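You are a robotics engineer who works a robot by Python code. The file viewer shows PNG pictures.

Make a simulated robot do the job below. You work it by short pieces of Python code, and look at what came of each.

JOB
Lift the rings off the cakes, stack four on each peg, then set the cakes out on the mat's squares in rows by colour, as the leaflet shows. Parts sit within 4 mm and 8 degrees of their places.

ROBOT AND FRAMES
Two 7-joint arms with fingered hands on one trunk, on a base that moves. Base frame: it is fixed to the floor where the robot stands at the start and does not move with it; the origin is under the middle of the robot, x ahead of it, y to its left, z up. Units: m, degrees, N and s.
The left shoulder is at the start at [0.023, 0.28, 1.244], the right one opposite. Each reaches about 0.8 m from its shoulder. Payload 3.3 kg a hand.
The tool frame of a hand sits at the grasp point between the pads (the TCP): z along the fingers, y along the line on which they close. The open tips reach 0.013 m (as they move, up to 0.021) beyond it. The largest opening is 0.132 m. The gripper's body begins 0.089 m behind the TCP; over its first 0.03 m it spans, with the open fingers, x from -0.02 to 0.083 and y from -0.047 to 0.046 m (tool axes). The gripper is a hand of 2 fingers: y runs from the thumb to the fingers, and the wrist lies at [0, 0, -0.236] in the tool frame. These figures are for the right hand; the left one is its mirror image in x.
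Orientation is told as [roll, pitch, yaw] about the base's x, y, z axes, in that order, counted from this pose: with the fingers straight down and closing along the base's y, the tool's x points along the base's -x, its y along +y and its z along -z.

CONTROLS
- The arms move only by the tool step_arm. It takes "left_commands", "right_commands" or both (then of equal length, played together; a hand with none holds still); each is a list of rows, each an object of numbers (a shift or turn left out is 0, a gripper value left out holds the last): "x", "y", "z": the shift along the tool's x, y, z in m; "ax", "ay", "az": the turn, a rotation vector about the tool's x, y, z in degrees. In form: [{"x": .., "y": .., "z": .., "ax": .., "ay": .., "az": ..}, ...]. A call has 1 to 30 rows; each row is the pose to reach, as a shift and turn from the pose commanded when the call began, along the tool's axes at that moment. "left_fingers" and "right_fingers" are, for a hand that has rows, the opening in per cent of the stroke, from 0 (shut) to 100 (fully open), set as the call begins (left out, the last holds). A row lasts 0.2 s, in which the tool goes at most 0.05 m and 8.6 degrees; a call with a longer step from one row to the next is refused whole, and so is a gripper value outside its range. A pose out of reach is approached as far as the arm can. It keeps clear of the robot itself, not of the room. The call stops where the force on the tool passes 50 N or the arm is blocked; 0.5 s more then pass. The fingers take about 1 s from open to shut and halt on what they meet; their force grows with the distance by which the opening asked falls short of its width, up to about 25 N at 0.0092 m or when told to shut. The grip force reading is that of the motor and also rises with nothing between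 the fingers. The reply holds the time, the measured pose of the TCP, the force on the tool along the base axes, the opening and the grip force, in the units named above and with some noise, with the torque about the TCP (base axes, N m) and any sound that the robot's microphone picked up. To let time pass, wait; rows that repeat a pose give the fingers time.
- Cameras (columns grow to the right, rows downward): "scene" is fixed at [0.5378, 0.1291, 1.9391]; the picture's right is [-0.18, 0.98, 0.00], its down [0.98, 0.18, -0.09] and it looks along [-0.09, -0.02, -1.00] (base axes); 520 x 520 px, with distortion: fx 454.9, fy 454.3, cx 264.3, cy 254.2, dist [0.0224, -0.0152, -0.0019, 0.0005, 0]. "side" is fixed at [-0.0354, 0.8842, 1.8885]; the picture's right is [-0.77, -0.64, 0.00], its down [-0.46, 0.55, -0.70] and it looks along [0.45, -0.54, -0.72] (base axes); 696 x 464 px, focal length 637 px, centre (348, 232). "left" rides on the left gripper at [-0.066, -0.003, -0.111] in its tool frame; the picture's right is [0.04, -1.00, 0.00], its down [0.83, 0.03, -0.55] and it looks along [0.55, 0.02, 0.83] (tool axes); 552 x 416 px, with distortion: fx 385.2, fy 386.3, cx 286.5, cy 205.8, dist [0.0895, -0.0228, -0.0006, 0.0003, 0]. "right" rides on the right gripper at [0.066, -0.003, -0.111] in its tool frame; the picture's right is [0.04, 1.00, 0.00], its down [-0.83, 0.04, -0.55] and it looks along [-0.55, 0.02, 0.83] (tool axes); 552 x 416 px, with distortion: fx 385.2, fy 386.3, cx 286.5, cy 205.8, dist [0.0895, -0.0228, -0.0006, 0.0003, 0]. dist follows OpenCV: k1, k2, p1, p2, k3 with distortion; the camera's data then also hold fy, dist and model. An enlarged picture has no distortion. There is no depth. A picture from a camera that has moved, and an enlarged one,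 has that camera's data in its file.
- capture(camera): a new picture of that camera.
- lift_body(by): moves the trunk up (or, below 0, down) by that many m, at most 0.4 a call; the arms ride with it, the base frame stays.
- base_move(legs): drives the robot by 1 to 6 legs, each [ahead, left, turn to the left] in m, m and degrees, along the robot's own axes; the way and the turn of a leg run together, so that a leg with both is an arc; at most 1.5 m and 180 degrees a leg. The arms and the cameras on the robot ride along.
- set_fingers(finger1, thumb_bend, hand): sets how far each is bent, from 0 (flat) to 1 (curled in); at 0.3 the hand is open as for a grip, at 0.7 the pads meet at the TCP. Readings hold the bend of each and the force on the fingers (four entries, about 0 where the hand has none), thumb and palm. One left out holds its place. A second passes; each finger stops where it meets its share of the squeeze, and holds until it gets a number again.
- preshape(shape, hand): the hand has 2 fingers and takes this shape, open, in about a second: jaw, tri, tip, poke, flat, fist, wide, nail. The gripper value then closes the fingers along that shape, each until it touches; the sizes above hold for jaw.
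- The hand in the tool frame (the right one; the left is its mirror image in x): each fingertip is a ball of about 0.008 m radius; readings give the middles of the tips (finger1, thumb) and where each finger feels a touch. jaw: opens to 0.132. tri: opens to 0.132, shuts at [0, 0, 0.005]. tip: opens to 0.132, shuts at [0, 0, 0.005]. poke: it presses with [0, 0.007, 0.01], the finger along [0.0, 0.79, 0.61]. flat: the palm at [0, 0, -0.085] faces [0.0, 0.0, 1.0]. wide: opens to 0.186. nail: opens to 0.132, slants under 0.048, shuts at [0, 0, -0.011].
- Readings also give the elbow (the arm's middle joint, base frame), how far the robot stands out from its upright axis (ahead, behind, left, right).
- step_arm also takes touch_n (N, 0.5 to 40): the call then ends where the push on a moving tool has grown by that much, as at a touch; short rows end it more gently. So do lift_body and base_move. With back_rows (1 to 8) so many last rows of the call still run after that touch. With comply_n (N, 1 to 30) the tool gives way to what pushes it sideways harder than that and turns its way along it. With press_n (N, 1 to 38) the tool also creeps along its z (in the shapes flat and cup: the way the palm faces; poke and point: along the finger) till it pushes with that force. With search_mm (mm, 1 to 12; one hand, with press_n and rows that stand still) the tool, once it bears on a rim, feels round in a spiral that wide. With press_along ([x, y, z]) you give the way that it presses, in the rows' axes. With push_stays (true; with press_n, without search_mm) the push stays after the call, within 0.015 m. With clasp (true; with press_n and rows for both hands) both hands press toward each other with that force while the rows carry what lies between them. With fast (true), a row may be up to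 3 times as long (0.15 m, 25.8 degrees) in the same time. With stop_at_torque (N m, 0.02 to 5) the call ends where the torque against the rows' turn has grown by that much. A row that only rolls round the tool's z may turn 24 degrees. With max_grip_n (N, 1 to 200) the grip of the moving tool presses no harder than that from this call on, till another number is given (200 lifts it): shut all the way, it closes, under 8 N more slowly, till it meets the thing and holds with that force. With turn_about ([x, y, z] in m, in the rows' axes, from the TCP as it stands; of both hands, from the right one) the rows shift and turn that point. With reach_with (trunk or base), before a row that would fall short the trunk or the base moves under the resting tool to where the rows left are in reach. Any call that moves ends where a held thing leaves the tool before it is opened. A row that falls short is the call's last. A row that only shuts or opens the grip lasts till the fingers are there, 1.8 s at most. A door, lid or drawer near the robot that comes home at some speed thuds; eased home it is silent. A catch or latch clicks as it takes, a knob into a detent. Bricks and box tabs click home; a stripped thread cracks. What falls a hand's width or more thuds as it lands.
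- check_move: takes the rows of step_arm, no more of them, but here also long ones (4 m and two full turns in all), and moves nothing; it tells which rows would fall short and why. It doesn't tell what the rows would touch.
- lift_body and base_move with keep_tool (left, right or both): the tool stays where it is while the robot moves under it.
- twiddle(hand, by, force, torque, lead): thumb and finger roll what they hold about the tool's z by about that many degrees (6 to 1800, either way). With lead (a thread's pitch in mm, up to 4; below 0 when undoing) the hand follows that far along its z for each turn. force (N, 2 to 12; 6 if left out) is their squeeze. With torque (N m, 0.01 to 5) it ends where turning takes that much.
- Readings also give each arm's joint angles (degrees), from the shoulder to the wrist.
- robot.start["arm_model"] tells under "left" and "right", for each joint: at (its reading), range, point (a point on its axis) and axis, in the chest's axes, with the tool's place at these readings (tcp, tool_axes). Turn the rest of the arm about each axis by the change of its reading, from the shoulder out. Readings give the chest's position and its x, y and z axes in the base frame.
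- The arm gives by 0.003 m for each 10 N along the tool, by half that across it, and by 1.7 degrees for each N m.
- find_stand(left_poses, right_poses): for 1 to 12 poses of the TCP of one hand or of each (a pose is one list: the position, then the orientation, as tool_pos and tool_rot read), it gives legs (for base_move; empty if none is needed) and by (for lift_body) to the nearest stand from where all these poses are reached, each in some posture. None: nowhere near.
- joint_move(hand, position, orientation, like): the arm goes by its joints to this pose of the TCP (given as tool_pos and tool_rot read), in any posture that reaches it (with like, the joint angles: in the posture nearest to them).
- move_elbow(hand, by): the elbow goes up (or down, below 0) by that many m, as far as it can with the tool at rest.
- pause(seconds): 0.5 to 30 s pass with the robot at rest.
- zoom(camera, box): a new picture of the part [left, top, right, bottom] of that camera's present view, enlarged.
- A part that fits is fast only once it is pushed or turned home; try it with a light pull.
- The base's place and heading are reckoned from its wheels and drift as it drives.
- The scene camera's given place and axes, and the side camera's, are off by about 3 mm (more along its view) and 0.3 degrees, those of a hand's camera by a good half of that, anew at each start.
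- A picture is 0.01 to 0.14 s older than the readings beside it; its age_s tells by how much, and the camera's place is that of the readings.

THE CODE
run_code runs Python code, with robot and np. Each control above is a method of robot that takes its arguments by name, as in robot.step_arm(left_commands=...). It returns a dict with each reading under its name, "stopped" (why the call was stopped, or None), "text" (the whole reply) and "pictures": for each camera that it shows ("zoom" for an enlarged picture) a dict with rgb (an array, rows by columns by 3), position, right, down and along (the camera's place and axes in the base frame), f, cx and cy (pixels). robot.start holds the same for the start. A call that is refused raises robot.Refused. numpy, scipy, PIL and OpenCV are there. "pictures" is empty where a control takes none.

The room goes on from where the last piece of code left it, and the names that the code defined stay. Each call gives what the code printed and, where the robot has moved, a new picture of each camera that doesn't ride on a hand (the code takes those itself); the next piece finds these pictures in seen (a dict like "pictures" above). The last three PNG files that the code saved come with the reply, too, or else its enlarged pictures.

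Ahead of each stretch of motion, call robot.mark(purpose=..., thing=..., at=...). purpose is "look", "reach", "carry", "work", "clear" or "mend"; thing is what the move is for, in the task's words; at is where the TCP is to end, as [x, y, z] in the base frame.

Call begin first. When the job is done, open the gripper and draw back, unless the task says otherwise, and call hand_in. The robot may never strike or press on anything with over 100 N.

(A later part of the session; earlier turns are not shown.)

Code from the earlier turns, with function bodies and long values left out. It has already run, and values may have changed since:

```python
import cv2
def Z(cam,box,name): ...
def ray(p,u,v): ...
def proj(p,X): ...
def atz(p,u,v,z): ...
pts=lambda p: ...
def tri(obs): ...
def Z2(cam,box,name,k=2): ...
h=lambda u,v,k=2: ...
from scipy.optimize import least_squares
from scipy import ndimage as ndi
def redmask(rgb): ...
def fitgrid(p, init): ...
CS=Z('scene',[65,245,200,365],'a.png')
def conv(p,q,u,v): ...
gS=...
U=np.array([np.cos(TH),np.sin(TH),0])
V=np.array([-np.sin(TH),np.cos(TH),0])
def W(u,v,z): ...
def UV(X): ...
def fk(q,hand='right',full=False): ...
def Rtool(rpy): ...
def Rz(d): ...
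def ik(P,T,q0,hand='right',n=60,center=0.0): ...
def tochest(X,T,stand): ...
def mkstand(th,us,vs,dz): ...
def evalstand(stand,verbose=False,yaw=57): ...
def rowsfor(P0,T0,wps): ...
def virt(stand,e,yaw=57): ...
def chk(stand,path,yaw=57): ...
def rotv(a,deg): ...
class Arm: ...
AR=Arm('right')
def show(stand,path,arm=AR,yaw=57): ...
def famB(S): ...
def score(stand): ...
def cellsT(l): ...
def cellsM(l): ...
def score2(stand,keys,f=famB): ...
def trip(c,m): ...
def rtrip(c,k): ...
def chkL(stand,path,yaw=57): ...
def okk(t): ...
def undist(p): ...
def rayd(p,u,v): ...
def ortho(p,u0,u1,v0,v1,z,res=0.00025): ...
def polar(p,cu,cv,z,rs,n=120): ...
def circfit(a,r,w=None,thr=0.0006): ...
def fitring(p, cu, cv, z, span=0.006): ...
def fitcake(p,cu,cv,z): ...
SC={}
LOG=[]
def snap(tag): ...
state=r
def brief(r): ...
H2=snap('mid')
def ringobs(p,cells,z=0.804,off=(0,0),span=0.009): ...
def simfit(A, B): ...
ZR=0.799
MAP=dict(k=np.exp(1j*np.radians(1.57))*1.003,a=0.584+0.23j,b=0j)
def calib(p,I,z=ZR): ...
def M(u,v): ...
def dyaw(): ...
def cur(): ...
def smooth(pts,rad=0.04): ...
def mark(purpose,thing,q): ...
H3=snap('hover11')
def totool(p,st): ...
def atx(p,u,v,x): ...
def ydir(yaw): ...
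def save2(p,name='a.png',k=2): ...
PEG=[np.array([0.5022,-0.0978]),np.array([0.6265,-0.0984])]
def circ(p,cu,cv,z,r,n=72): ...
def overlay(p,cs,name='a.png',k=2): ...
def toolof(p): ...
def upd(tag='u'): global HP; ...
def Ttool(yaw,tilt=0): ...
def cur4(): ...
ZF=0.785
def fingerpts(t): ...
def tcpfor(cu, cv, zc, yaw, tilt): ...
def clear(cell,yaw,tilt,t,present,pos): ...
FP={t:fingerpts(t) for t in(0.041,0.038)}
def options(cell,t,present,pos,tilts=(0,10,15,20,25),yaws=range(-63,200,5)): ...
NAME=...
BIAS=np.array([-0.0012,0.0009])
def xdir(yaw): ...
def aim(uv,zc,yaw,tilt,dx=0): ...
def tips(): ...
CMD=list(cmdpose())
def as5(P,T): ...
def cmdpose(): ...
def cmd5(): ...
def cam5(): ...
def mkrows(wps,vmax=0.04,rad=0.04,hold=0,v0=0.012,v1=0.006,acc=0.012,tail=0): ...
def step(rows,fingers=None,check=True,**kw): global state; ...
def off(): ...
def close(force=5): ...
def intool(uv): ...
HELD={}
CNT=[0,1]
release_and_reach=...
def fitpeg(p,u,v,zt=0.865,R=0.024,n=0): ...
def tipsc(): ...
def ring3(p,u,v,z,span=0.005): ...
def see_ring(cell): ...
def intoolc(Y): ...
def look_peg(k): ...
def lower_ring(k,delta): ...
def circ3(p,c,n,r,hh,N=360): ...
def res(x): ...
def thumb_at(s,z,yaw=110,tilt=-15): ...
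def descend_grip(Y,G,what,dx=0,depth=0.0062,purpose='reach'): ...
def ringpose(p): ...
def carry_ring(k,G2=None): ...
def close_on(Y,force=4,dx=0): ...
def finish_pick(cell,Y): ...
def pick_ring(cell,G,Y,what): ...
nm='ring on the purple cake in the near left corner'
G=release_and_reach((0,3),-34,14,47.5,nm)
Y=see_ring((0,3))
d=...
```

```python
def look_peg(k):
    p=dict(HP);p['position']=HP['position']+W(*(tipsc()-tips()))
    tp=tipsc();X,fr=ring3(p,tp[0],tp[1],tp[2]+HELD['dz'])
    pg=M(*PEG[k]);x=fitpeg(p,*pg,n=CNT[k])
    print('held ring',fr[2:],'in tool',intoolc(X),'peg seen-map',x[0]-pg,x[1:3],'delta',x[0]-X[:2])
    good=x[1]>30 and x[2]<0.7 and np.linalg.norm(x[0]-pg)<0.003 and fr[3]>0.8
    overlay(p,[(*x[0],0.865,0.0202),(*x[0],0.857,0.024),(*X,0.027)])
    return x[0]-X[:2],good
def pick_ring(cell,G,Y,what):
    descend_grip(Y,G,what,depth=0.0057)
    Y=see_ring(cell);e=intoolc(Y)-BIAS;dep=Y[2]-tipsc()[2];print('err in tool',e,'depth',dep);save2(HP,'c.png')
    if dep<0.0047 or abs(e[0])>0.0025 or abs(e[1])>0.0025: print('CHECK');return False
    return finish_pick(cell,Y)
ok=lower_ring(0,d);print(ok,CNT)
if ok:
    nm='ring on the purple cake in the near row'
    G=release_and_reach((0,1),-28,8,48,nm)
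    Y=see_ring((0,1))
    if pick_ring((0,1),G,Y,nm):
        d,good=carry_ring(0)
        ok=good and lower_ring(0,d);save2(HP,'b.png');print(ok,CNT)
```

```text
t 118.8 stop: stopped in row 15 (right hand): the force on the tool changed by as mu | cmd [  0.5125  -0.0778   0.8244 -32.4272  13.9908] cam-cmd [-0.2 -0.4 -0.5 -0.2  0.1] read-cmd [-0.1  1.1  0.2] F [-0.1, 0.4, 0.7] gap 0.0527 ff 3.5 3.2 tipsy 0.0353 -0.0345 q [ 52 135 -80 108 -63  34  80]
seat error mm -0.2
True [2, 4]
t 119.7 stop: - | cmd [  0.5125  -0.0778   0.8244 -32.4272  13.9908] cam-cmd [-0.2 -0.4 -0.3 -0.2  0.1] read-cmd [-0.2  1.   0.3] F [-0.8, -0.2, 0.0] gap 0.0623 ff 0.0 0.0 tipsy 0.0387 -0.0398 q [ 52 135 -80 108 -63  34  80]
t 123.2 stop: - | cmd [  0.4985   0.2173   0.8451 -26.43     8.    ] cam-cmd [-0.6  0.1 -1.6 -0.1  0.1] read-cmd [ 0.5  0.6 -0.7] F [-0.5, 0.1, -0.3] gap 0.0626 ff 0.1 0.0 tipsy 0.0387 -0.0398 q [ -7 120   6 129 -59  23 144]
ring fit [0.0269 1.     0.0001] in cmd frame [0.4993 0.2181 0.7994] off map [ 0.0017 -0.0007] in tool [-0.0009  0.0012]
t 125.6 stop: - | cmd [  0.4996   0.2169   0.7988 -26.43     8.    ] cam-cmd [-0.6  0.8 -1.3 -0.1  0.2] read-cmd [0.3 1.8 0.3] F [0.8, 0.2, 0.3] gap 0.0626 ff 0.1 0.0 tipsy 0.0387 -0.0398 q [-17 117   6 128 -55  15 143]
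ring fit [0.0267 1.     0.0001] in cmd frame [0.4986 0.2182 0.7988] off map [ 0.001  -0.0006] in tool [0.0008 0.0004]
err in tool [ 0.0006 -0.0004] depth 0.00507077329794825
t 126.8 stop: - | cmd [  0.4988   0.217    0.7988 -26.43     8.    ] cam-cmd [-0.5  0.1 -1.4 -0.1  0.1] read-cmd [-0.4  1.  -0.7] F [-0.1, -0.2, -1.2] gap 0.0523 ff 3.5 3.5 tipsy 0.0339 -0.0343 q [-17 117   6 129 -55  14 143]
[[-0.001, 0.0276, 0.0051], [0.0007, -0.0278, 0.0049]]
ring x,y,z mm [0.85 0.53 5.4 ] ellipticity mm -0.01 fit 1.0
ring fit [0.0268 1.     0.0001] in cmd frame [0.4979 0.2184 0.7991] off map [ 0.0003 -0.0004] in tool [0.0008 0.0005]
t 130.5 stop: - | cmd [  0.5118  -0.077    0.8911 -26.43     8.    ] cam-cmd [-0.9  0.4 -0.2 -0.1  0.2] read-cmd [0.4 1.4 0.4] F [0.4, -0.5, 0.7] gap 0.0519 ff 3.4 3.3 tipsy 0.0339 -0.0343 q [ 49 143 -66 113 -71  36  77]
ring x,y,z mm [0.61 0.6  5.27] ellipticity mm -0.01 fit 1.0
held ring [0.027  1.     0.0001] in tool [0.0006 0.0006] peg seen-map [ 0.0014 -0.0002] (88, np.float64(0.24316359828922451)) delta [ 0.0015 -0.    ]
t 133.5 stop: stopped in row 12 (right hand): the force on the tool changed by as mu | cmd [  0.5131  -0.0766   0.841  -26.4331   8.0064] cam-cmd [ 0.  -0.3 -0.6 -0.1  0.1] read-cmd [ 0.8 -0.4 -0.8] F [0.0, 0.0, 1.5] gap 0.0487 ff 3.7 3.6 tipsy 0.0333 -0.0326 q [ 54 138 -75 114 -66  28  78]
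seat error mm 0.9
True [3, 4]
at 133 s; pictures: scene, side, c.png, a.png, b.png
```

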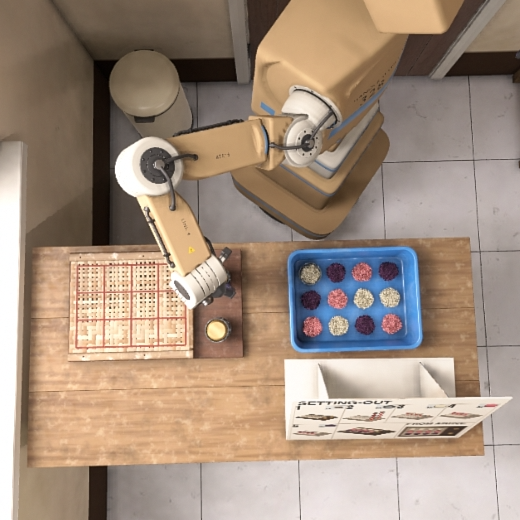

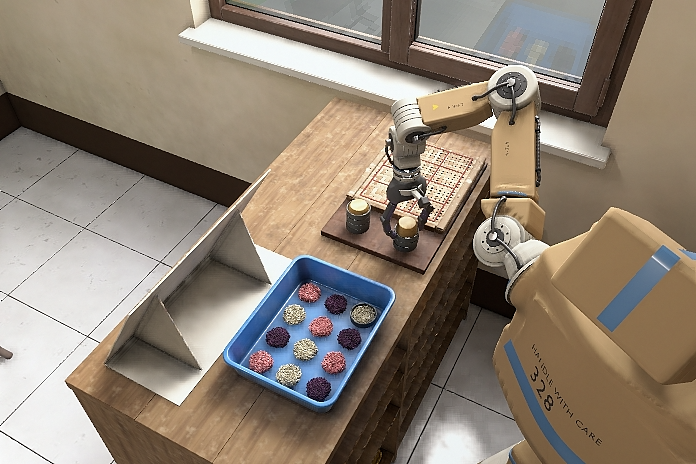

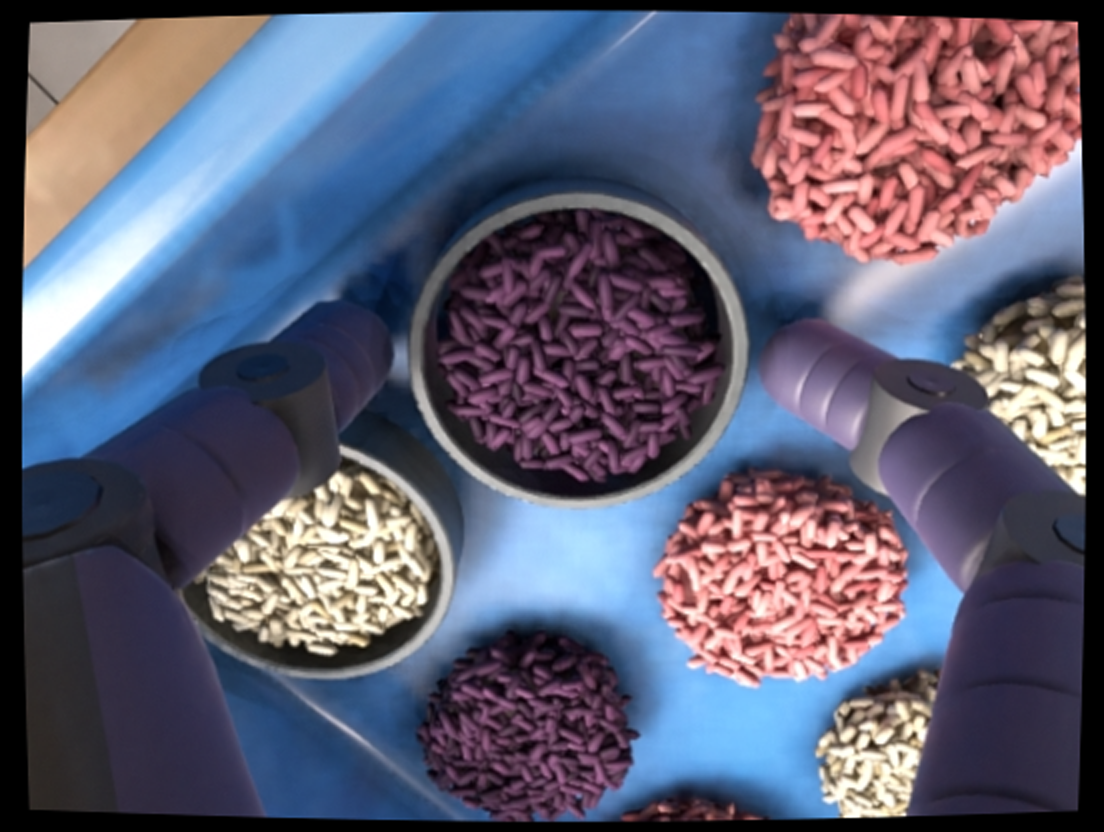

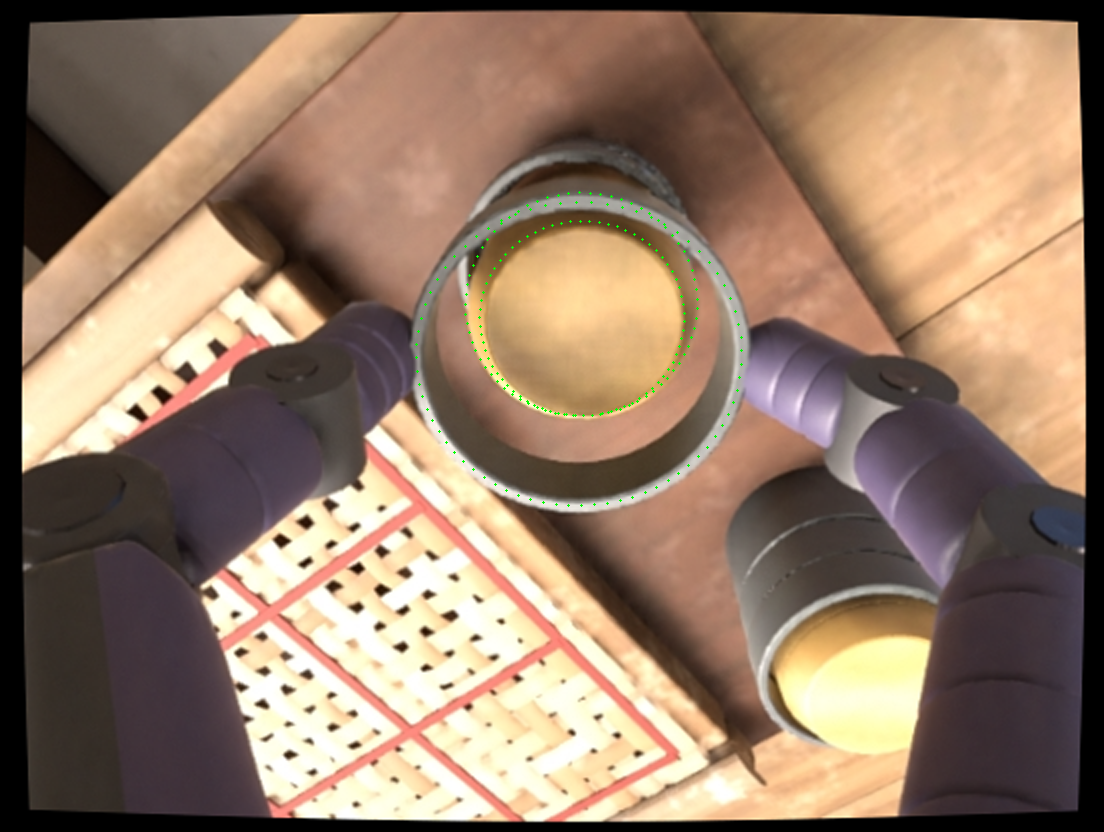

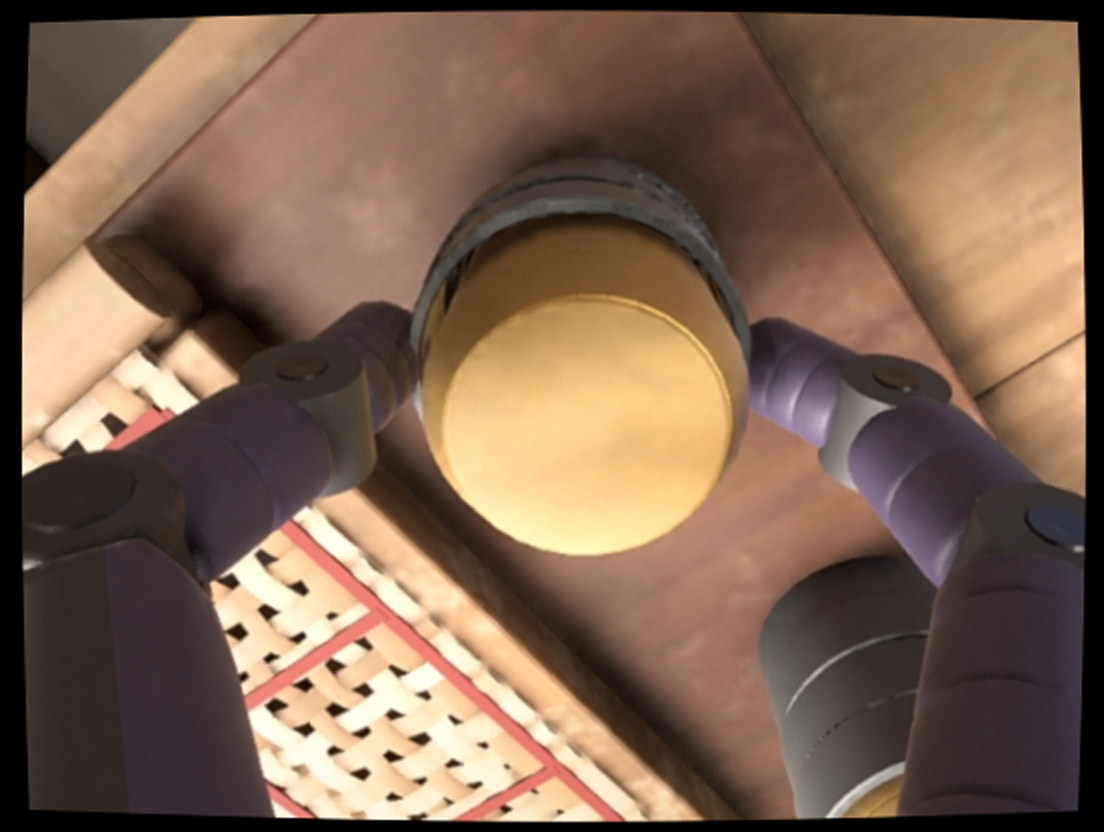

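```python
nm='ring on the cream cake in the near right corner'
G=release_and_reach((0,0),56,14,47.5,nm)
PS=Z2('side',[325,185,441,262],'b.png')
Y=see_ring((0,0))
okp=pick_ring((0,0),G,Y,nm)
```

```text
t 134.4 stop: - | cmd [  0.5131  -0.0766   0.841  -26.4331   8.0064] cam-cmd [ 0.  -0.3 -0.5 -0.1  0.1] read-cmd [ 0.8 -0.3 -0.7] F [1.0, 0.6, 0.2] gap 0.0626 ff 0.1 0.1 tipsy 0.0394 -0.0405 q [ 54 138 -74 114 -66  28  78]
t 138.1 stop: - | cmd [ 0.5023  0.1531  0.845  57.57   14.    ] cam-cmd [-0.5  0.8 -1.8 -0.3  0. ] read-cmd [-0.2 -0.1 -0.6] F [0.4, 0.4, 1.1] gap 0.063 ff 0.1 0.0 tipsy 0.0394 -0.0405 q [-13 129   1 125 -61  32  54]
ring fit [0.027  1.     0.0001] in cmd frame [0.5003 0.1525 0.8008] off map [ 0.0002 -0.0006] in tool [0.0006 0.0009]
t 140.4 stop: - | cmd [ 0.5019  0.1529  0.8001 57.57   14.    ] cam-cmd [-0.3  1.1 -2.5 -0.2  0.1] read-cmd [-0.   0.2 -0.6] F [0.4, -0.6, -0.3] gap 0.063 ff 0.0 0.0 tipsy 0.0394 -0.0405 q [-22 126   2 124 -57  24  56]
ring fit [0.0266 1.     0.0001] in cmd frame [0.5003 0.1524 0.7993] off map [ 0.0002 -0.0007] in tool [0.0003 0.0008]
err in tool [ 0.0001 -0.    ] depth 0.00424636148217572
CHECK
at 140 s; pictures: scene, side, b.png, a.png, c.png
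```

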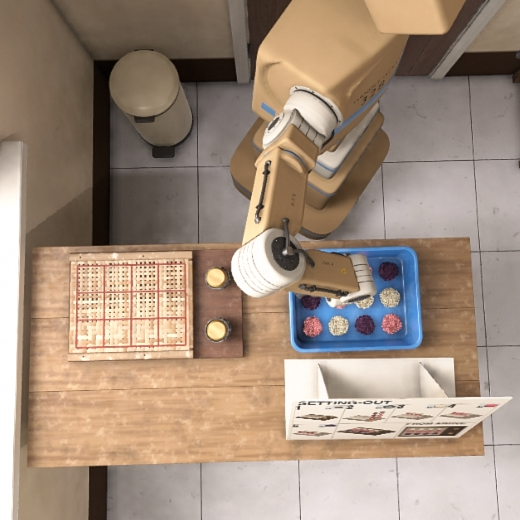

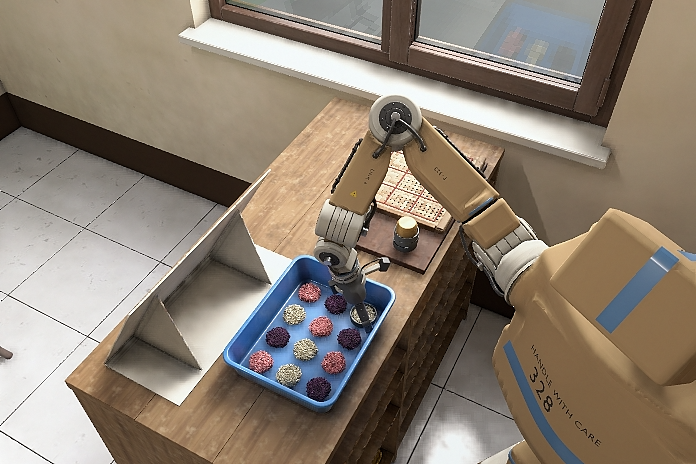

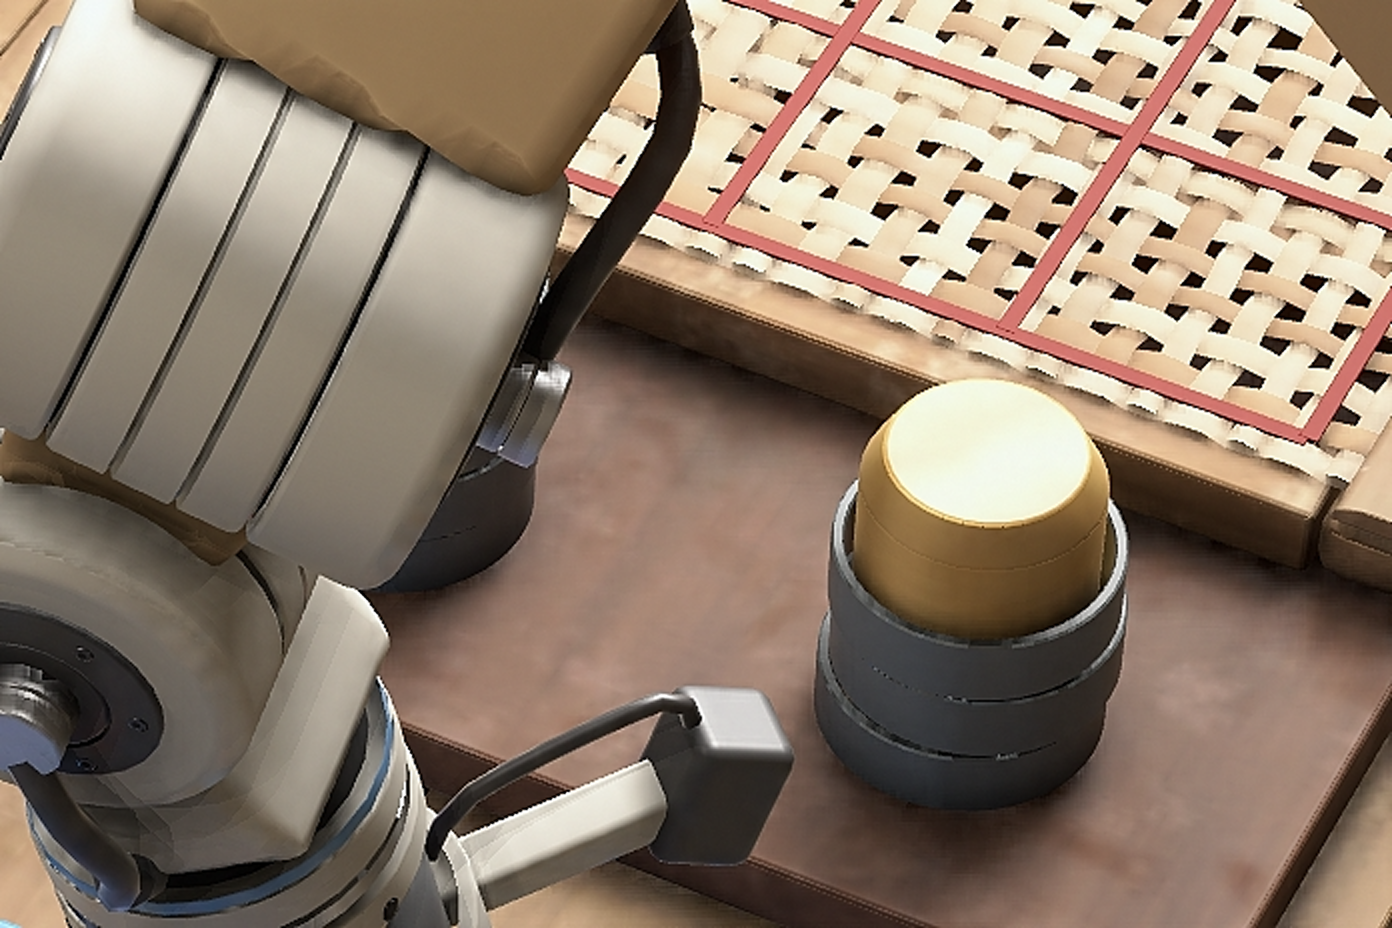

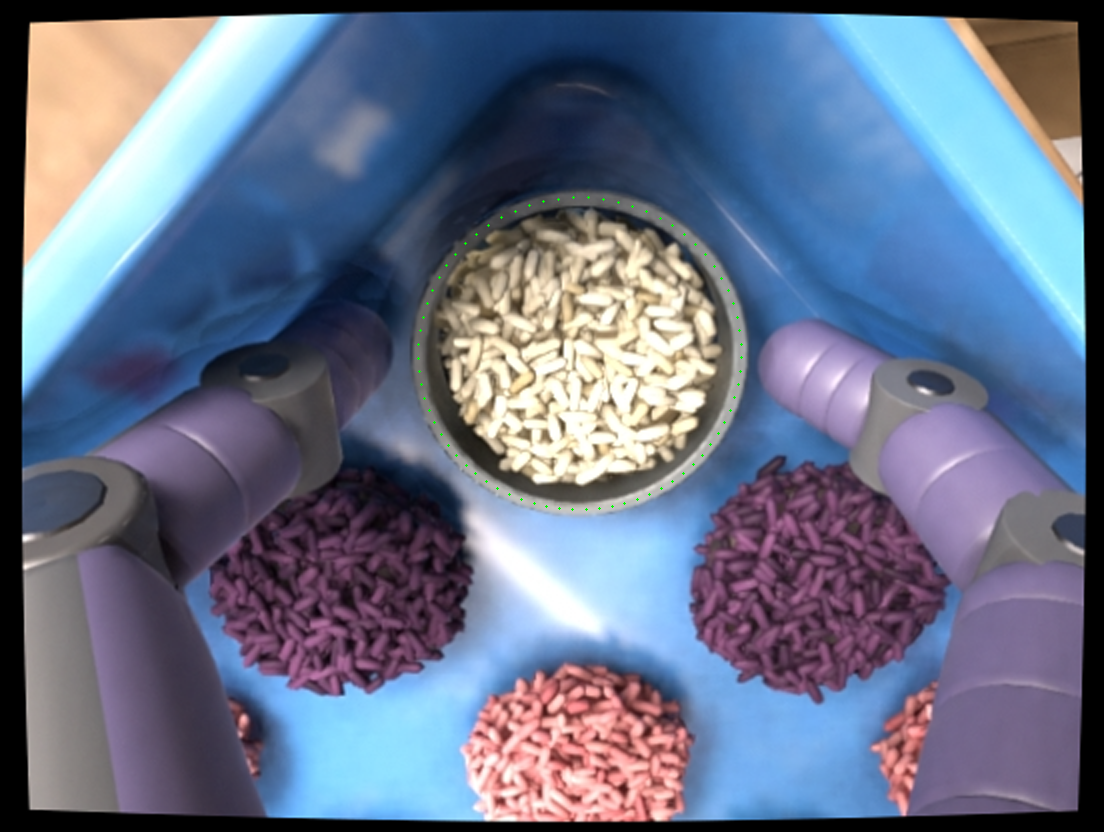

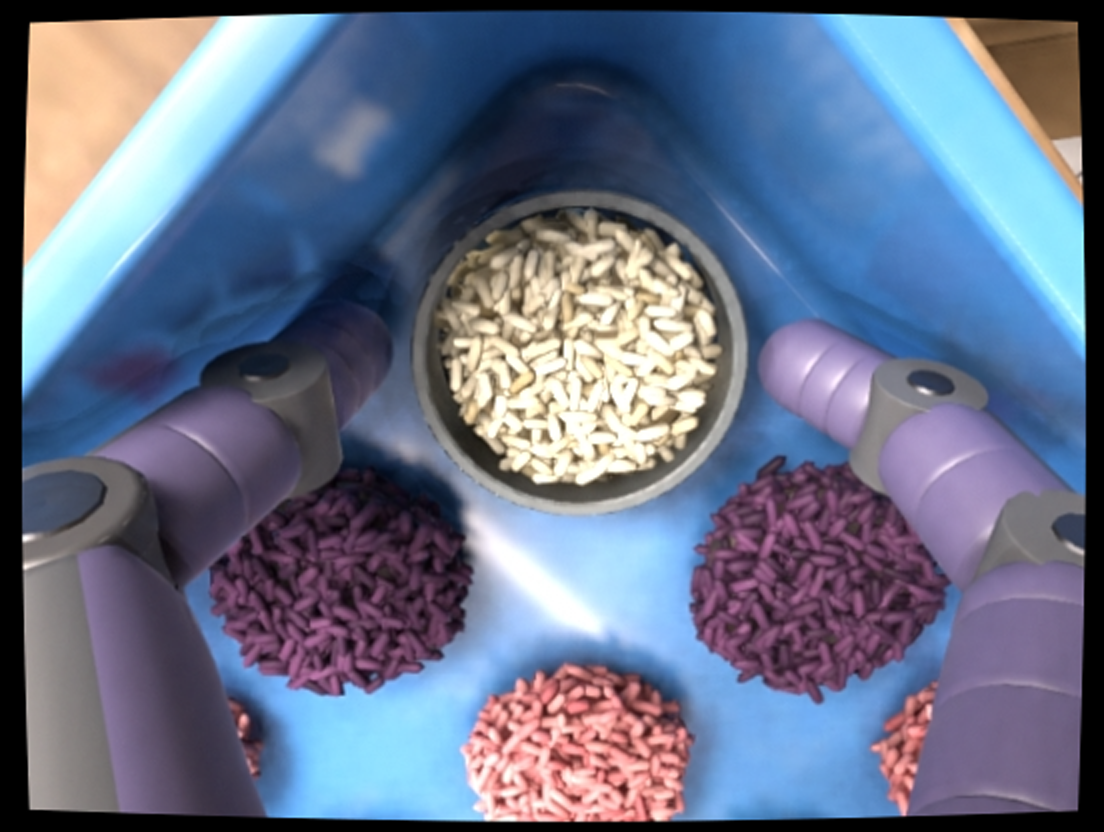

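```python
def close_on(Y,force=4,dx=0,dz=0):
    e=intoolc(Y)-BIAS-[dx,0];c=cmd5();d=e[0]*xdir(c[3])+e[1]*ydir(c[3])
    if np.linalg.norm(d)<0.0005:d*=0
    rows=rowsfor(CMD[0],CMD[1],[(CMD[0]+W(d[0],d[1],dz),CMD[1])])*3
    return step(rows,fingers=0,max_grip_n=force,check=False)
Y=see_ring((0,0));close_on(Y,dz=-0.0016);ringpose(HP);print(state.get('right_touch'))
Y=see_ring((0,0));HELD['dz']=Y[2]-tipsc()[2]
if 0.048<state['right_finger_gap']<0.057 and HELD['dz']>0.005:
    d,good=carry_ring(0)
    ok=good and lower_ring(0,d);save2(HP,'b.png');print(ok,CNT)
```

```text
ring fit [0.0266 1.     0.0001] in cmd frame [0.5003 0.1524 0.7993] off map [ 0.0002 -0.0007] in tool [0.0003 0.0008]
t 141.5 stop: - | cmd [ 0.5019  0.1529  0.7985 57.57   14.    ] cam-cmd [-0.7  1.1 -1.5 -0.3  0.1] read-cmd [-0.5 -0.8 -0.2] F [-0.3, -0.4, 0.3] gap 0.0527 ff 4.0 3.4 tipsy 0.0354 -0.0349 q [-22 126   2 124 -57  24  55]
ring x,y,z mm [-0.22  0.82  5.99] ellipticity mm 0.02 fit 1.0
[[-0.0004, 0.0297, 0.0065], [-0.001, -0.0282, 0.0052]]
ring fit [0.0268 1.     0.0001] in cmd frame [0.5006 0.1528 0.7994] off map [ 0.0005 -0.0003] in tool [-0.0002  0.0008]
t 145.0 stop: - | cmd [ 0.5131 -0.0753  0.891  57.57   14.    ] cam-cmd [-0.6 -0.2 -0.7 -0.3  0.1] read-cmd [-0.   0.2 -0.7] F [0.1, -0.6, 0.1] gap 0.0524 ff 3.6 3.6 tipsy 0.0354 -0.034 q [ 33 139 -56 118 -72  32   4]
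ring x,y,z mm [-0.47  1.05  6.4 ] ellipticity mm -0.03 fit 1.0
held ring [0.0271 1.     0.0001] in tool [-0.0005  0.001 ] peg seen-map [ 0.0018 -0.0008] (96, np.float64(0.2917524874899324)) delta [ 0.0012 -0.0012]
t 147.3 stop: stopped in row 9 (right hand): the force on the tool changed by as muc | cmd [ 0.5139 -0.0767  0.8551 57.579  13.9743] cam-cmd [-0.8  0.7 -1.  -0.2  0.1] read-cmd [ 0.6 -0.  -0.3] F [-1.0, 0.4, -0.8] gap 0.0524 ff 3.7 3.7 tipsy 0.0354 -0.034 q [ 34 134 -60 118 -69  26   7]
seat error mm 1.2
True [4, 4]
at 147 s; pictures: scene, side, a.png, b.png
```

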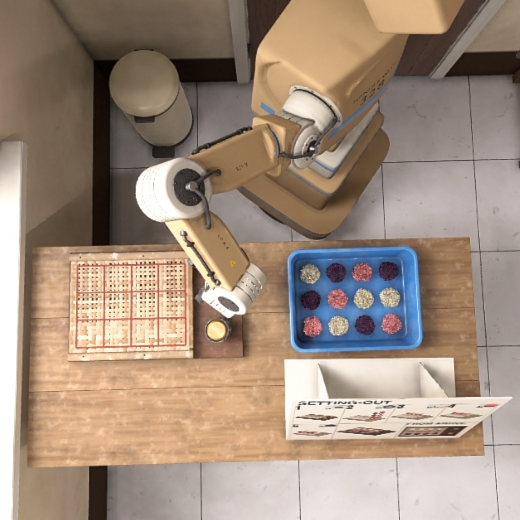

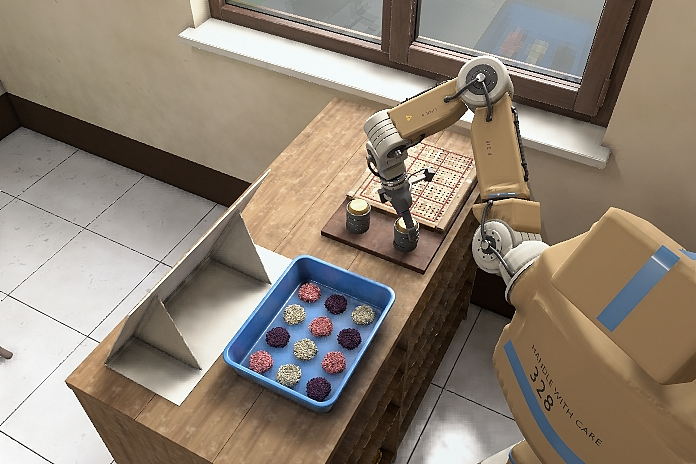

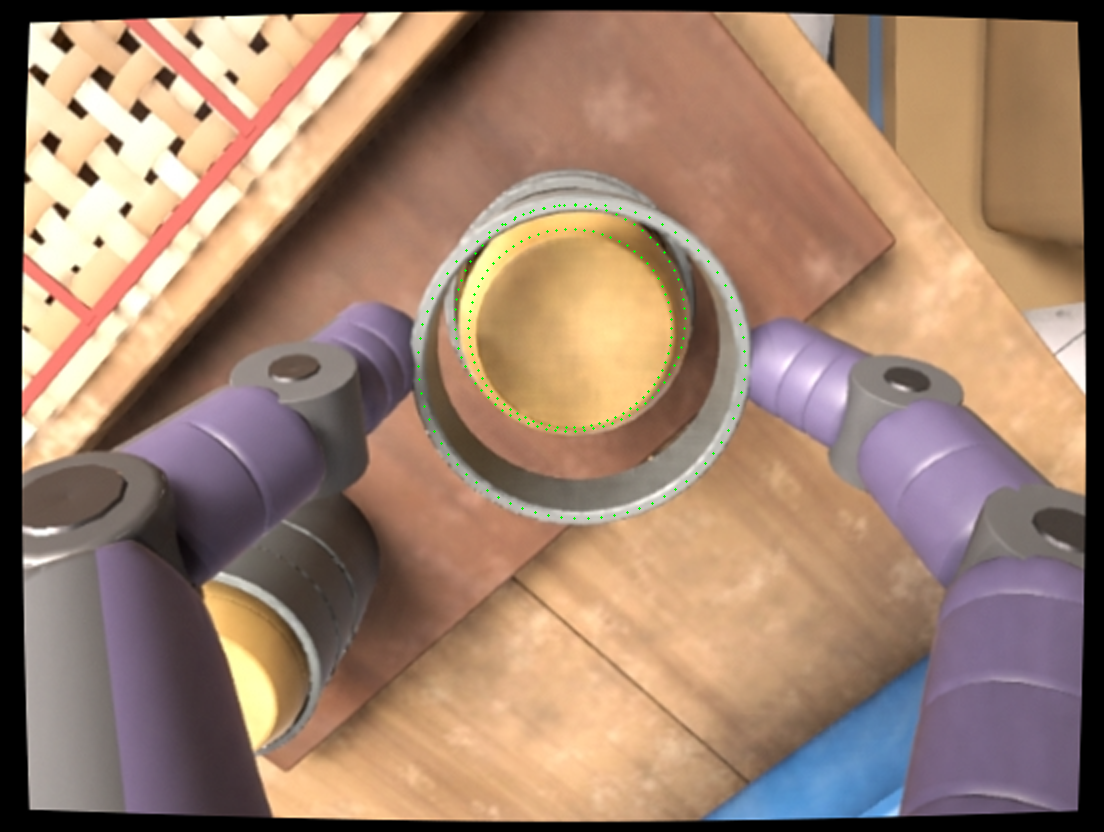

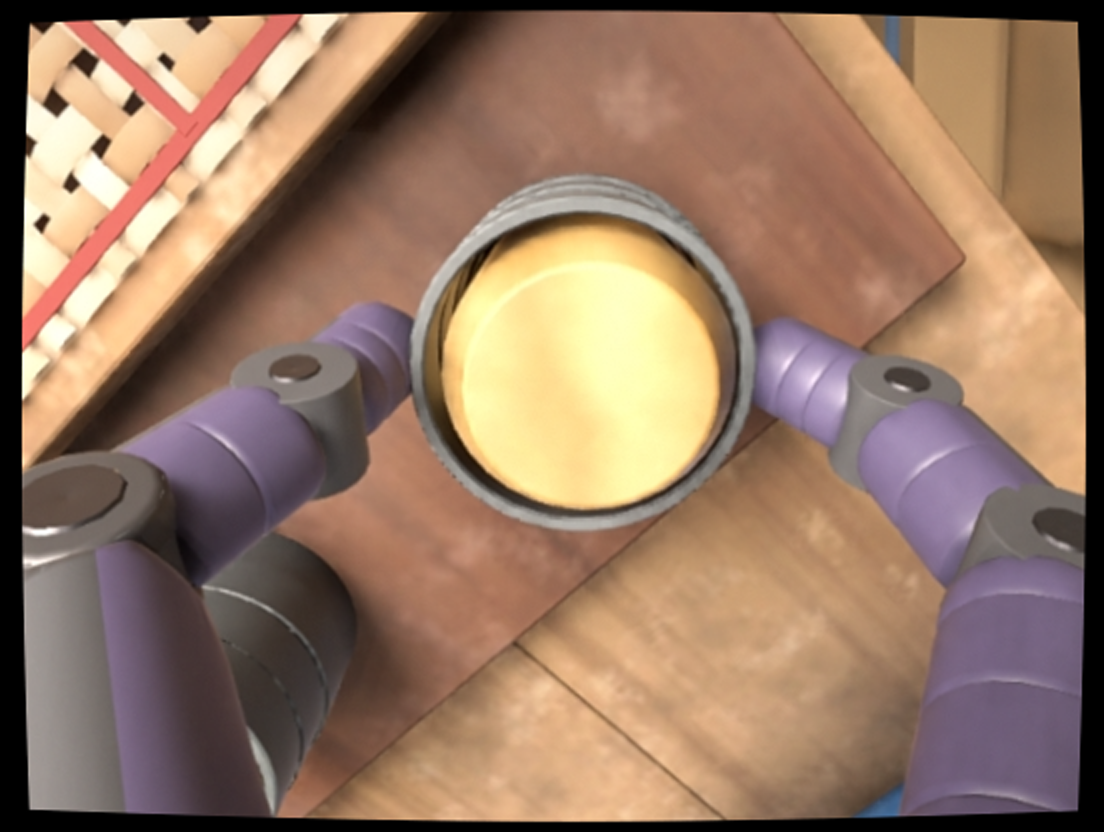

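```python
def scene_cakes(cells):
    o={};us=undist(robot.capture(camera='scene')['pictures']['scene'])
    for c in cells:
        u,v=proj(us,W(*SC[c][:2],0.80));p=robot.zoom(camera='scene',box=[int(u-43),int(v-43),int(u+44),int(v+44)])['pictures']['zoom']
        o[c]=fitcake(p,*SC[c][:2],0.797)
    return o
CK=scene_cakes(list(SC))
for c in CK: print(c,NAME[c],CK[c],((CK[c][:2]-SC[c][:2])*1e3).round(1))
MATC={(i,j):UV(atz(CS,*gS(i+.5,j+.5),0.819))[:2] for i in range(3) for j in range(4)}
print({k:v.round(4) for k,v in MATC.items()})
S_=UV(np.array(state['chest position'])+np.array(state['chest axes']).T@AR.S);print('shoulder',S_)
def dry(wps):
    rows=rowsfor(CMD[0],CMD[1],[(W(*q[:3]),Ttool(q[3],q[4])) for q in wps]);return robot.check_move(right_commands=rows)['text'].split('\n')[0][:150]
def drytrip(c,G1,m,G2):
    G1=(G1[0]+dyaw(),G1[1]);G2=(G2[0]+dyaw(),G2[1]);a=M(*CK[c][:2]);b=M(*MATC[m]);c0_=cmd5()
    mid=lambda v,f:aim(M(0.565,v),0.892,G1[0]*(1-f)+G2[0]*f,G1[1])
    w=[c0_+[0,0,0.04,0,0],aim(a,0.885,*G1),aim(a,0.793,*G1),aim(a,0.885,*G1),mid(0.0,.4),mid(-0.15,.7),aim(b,0.86,*G2),aim(b,0.822,*G2),aim(b,0.86,*G2),mid(-0.15,.7),mid(0,.4),aim(a,0.885,*G1)]
    print(c,m,G1,dry(w))
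drytrip((2,1),(-30,-14),(0,0),(-33,-14))
drytrip((1,2),(57,0),(0,1),(57,0))
drytrip((1,3),(62,-6),(0,2),(57,-6))
drytrip((0,0),(56,13),(0,3),(57,13))
drytrip((2,0),(-30,-14),(1,0),(-33,-14))
drytrip((1,1),(-33,-12),(1,1),(-33,-12))
drytrip((2,3),(59,-13),(1,2),(57,-13))
drytrip((0,2),(50,8),(1,3),(57,8))
drytrip((0,3),(-34,13),(2,3),(57,13))
drytrip((2,2),(-28,-12),(2,2),(-33,-12))
drytrip((1,0),(-33,-14),(2,1),(-33,-14))
Z2('side',[255,290,371,367],'a.png');
```

```text
(0, 0) cream [0.4968 0.1297 0.0248 0.975  0.0008] [-0.5 -0.7]
(0, 1) purple [0.4953 0.1956 0.0246 0.9583 0.0008] [-1.4 -0.4]
(0, 2) pink [0.4955 0.2609 0.0252 0.9167 0.0009] [-0.7 -0.7]
(0, 3) purple [0.4942 0.3263 0.0246 0.925  0.0009] [-0.6 -1. ]
(1, 0) purple [0.5621 0.13   0.0246 0.925  0.0008] [-0.8 -0.7]
(1, 1) pink [0.5611 0.197  0.0251 0.95   0.0009] [-1.3  0.3]
(1, 2) cream [0.5621 0.2615 0.0249 0.9833 0.0008] [ 0.3 -0.8]
(1, 3) cream [0.5606 0.3272 0.0249 0.9583 0.0008] [-0.8 -0.8]
(2, 0) pink [0.6281 0.131  0.0252 0.975  0.0008] [-0.6 -0.7]
(2, 1) cream [0.6274 0.1965 0.0248 0.975  0.0008] [-0.8 -0.7]
(2, 2) purple [0.6268 0.2619 0.0247 0.9667 0.0009] [-0.7 -1.1]
(2, 3) pink [0.6255 0.3282 0.0252 0.95   0.0008] [-1.4 -0.4]
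{(0, 0): array([ 0.4979, -0.4111]), (0, 1): array([ 0.498 , -0.3448]), (0, 2): array([ 0.4981, -0.2786]), (0, 3): array([ 0.4982, -0.2125]), (1, 0): array([ 0.5641, -0.4111]), (1, 1): array([ 0.5641, -0.3449]), (1, 2): array([ 0.5642, -0.2787]), (1, 3): array([ 0.5643, -0.2126]), (2, 0): array([ 0.6302, -0.4112]), (2, 1): array([ 0.6303, -0.3449]), (2, 2): array([ 0.6303, -0.2788]), (2, 3): array([ 0.6303, -0.2126])}
shoulder [0.2564 0.0847 1.0767]
(2, 1) (0, 0) (np.float64(-28.43), -14) every row is in reach
(1, 2) (0, 1) (np.float64(58.57), 0) every row is in reach
(1, 3) (0, 2) (np.float64(63.57), -6) every row is in reach
(0, 0) (0, 3) (np.float64(57.57), 13) every row is in reach
(2, 0) (1, 0) (np.float64(-28.43), -14) every row is in reach
(1, 1) (1, 1) (np.float64(-31.43), -12) every row is in reach
(2, 3) (1, 2) (np.float64(60.57), -13) every row is in reach
(0, 2) (1, 3) (np.float64(51.57), 8) every row is in reach
(0, 3) (2, 3) (np.float64(-32.43), 13) every row is in reach
(2, 2) (2, 2) (np.float64(-26.43), -12) every row is in reach
(1, 0) (2, 1) (np.float64(-31.43), -14) every row is in reach
at 147 s; pictures: scene, side, a.png
```

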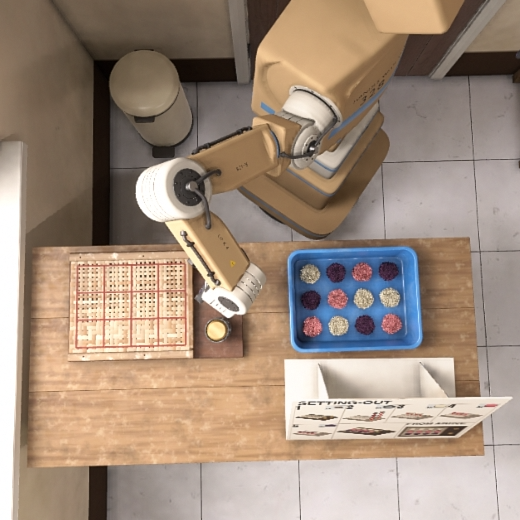

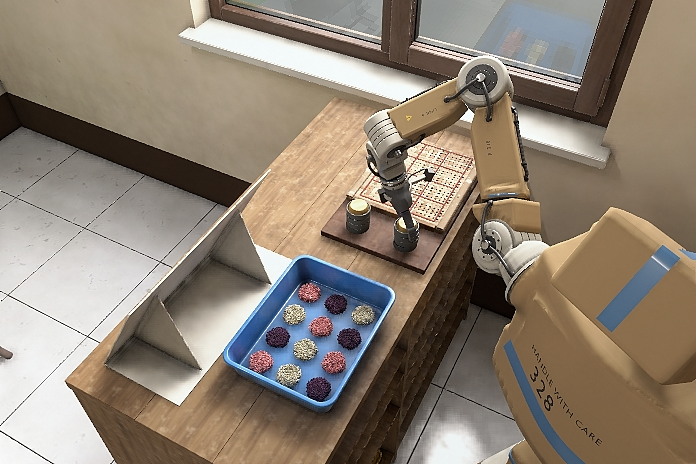

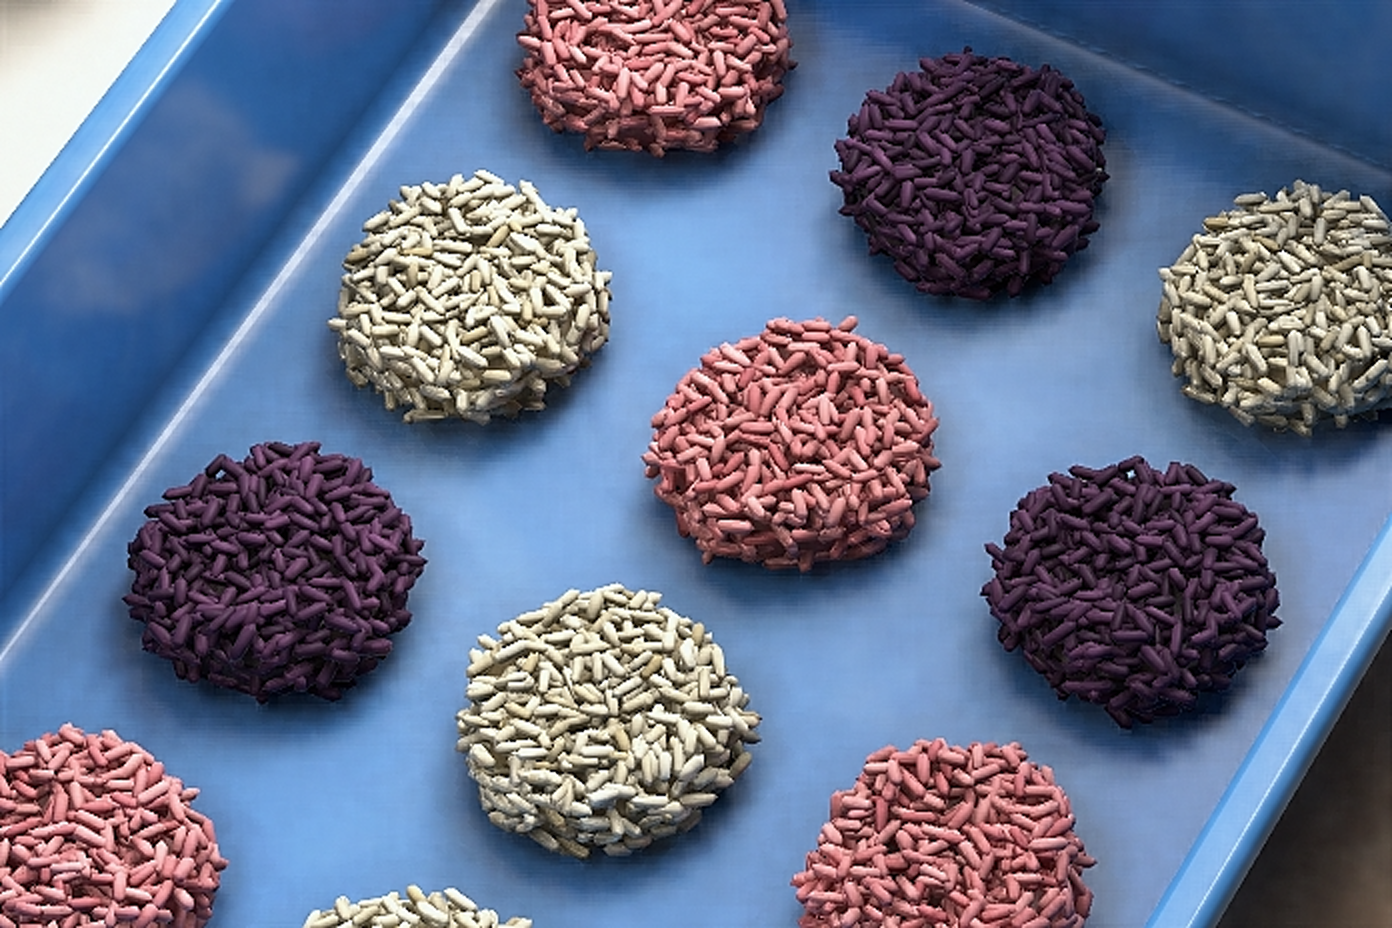

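```python
from scipy.spatial import ConvexHull
def cmdcam(p=None):
    p=dict(p or HP);P_,T_=toolof(p);p['position']=p['position']+(CMD[0]-P_);return p
def cakehull(p,t,z0,R=0.0245):
    pts=np.vstack([circ(p,t[0],t[1],z0+0.0025,R),circ(p,t[0],t[1],z0+0.0095,R),circ(p,t[0],t[1],z0+0.0125,R-0.003)]);H=ConvexHull(pts);return pts[H.vertices],H.equations
def fitcakeH(p,u,v,z0=ZF,freeR=False):
    I=ndi.gaussian_filter(p['rgb'].astype(np.float32),(0.6,0.6,0));t=np.array([u,v,0.0245])
    mm=p['f']/((W(u,v,z0)-p['position'])@p['along'])*0.001
    for it in range(3):
        pts,E=cakehull(p,t,z0,t[2]);q=np.vstack([pts,pts[:1]]);s=np.r_[0,np.cumsum(np.linalg.norm(np.diff(q,axis=0),axis=1))]
        ss=np.linspace(0,s[-1],180,endpoint=False);Q=np.c_[np.interp(ss,s,q[:,0]),np.interp(ss,s,q[:,1])]
        N=E[(Q@E[:,:2].T+E[:,2]).argmax(1),:2];d=np.arange(-5*mm,5*mm,0.25)
        m=(Q[:,None]+N[:,None]*d[None,:,None]).astype(np.float32);J=cv2.remap(I,m[...,0],m[...,1],cv2.INTER_LINEAR)
        blue=(J[...,2]>J[...,0]*1.3+3)&(J[...,1]>J[...,0]*1.08)
        ok=(blue[:,-8:].mean(1)>0.8)&(blue[:,:8].mean(1)<0.3)
        P=(Q+N*(d[0]+0.25*(~blue).sum(1))[:,None])[ok]
        def res(x): E=cakehull(p,x,z0,x[2] if freeR else 0.0245)[1];return (P@E[:,:2].T+E[:,2]).max(1)
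        x=least_squares(res,t if freeR else t[:2],loss='soft_l1',f_scale=1.0*mm,x_scale=1e-3).x;t[:len(x)]=x
    return t,len(P),float(np.std(res(t))/mm),P
# test against cakes of known place, in pictures where rings fix the camera
for p,ref,cs in [(H3,(1,1),[(0,2),(2,1)]),(H2,(1,1),[(0,2),(2,1),(1,0),(1,3)]),(LOG[10],(1,2),[(2,1),(1,3)])]:
    X,f_=ring3(p,*M(*SC[ref][:2]),ZR);q=dict(p);q['position']=p['position']+W(*(np.r_[M(*SC[ref][:2]),ZR]-X))
    for c in cs:
        t,n,sd_,P=fitcakeH(q,*M(*SC[c][:2]),freeR=True);print(c,((t[:2]-M(*SC[c][:2]))*1e3).round(1),t[2].round(4),n,round(sd_,2))
ZM=0.8145
def fitmat(p,excl=(),z0=None):
    z0=z0 or ZM;rgb=p['rgb'].astype(float);r,g,b=rgb[...,0],rgb[...,1],rgb[...,2]
    m=(r>90)&(r>g*1.5)&(abs(g-b)<0.12*r)
    for (cu,cv,cz) in excl:
        hp=cakehull(p,(cu,cv),cz,0.029)[0];k=np.zeros(m.shape,np.uint8);cv2.fillConvexPoly(k,hp.astype(np.int32),1);m&=k==0
    v,u=np.nonzero(m);D=p['along']+p['right']*((u-p['cx'])/p['f'])[:,None]+p['down']*((v-p['cy'])/p['f'])[:,None]
    D=np.c_[D@U,D@V,D[:,2]];cp=UV(p['position']);ok=D[:,2]<-0.3;D=D[ok]
    c=M(*(0.5*(MATC[1,1]+MATC[1,2])));pit=0.06618*abs(MAP['k']);a0=np.radians(dyaw()-0.03)
    def grid(x):
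        X=cp[:2]+D[:,:2]*((z0+x[2]-cp[2])/D[:,2])[:,None];w=((X[:,0]-c[0]-x[0])+1j*(X[:,1]-c[1]-x[1]))*np.exp(-1j*(a0+x[3]))/pit
        return np.c_[w.real+1.5,w.imag+2]
    x=np.zeros(4)
    for tol in (0.12,0.07,0.05,0.045):
        g=grid(x);t=np.round(g);d=g-t;ins=(g[:,0]>-.12)&(g[:,0]<3.12)&(g[:,1]>-.12)&(g[:,1]<4.12)
        m0=ins&(abs(d[:,0])<tol)&(abs(d[:,1])>.12);m1=ins&(abs(d[:,1])<tol)&(abs(d[:,0])>.12)
        def f(x): g=grid(x)-t;return np.r_[g[m0,0]*pit,g[m1,1]*pit,x[2]*2,x[3]*0.3]
        x=least_squares(f,x,x_scale=[1e-3,1e-3,1e-3,1e-2]).x
    def cell(i,j):
        w=((i-1)+1j*(j-1.5))*pit*np.exp(1j*(a0+x[3]));return np.array([c[0]+x[0]+w.real,c[1]+x[1]+w.imag,z0+x[2]])
    return cell,x,(m0.sum(),m1.sum()),np.std(f(x))
for p in LOG[-22:]:
    c=UV(toolof(p)[0])
    if c[1]<0 and c[2]>0.88:
        cell,x,n,sd_=fitmat(p);print(c,x,n,round(sd_,4))
FP[0.0375]=fingerpts(0.0375);present={c:0.025 for c in SC}
for cell,tls,rg_ in [((1,3),(0,-6),range(30,100,2)),((2,1),(-14,),range(-50,-10,2)),((0,0),(10,13),range(45,70,1)),((0,2),(0,6),range(30,100,2)),((2,2),(-12,),range(-50,-10,2)),((1,0),(-14,),range(-60,-10,2)),((2,3),(-11,),range(45,70,1)),((0,3),(11,),range(-45,-20,1))]:
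    for tl in tls:
        yaws=list(rg_);w=np.array([clear(cell,y,tl,0.0375,present,SC) for y in yaws]);i=w.min(1).argmax();print(cell,tl,yaws[i],(w[i]*1e3).round(1))
```

```text
(0, 2) [0.4 0.2] 0.0248 177 1.08
(2, 1) [-1.3  1.2] 0.0248 117 1.03
(0, 2) [0.4 0.2] 0.025 180 1.09
(2, 1) [0.  0.3] 0.0249 148 0.94
(1, 0) [0.2 0.4] 0.0243 180 1.06
(1, 3) [0.2 0.3] 0.0247 172 0.81
(2, 1) [-0.1  0.7] 0.0243 157 0.85
(1, 3) [-0.4  0.3] 0.0246 133 0.85
[ 0.6356 -0.0731  0.8912] [ 0.0009  0.0016  0.0007 -0.0028] (np.int64(905), np.int64(1258)) 0.0011
[ 0.512  -0.0792  0.8913] [ 0.001  -0.0006  0.001  -0.0024] (np.int64(1014), np.int64(1732)) 0.0011
[ 0.5109 -0.0766  0.891 ] [ 0.0008  0.001   0.0004 -0.0009] (np.int64(1674), np.int64(1415)) 0.001
[ 0.5126 -0.0755  0.8904] [ 0.0007  0.0005  0.0007 -0.0001] (np.int64(694), np.int64(1687)) 0.0011
(1, 3) 0 68 [3.3 3.9]
(1, 3) -6 66 [3.8 5.3]
(2, 1) -14 -26 [4.  5.4]
(0, 0) 10 56 [-0.2 10. ]
(0, 0) 13 55 [1.1 8.7]
(0, 2) 0 48 [2.7 3.8]
(0, 2) 6 50 [3.3 4.8]
(2, 2) -12 -24 [4.9 4. ]
(1, 0) -14 -38 [6.  6.3]
(2, 3) -11 59 [0.3 9.8]
(0, 3) 11 -34 [ 0.2 10.5]
at 147 s; pictures: none, as the robot has not moved
```

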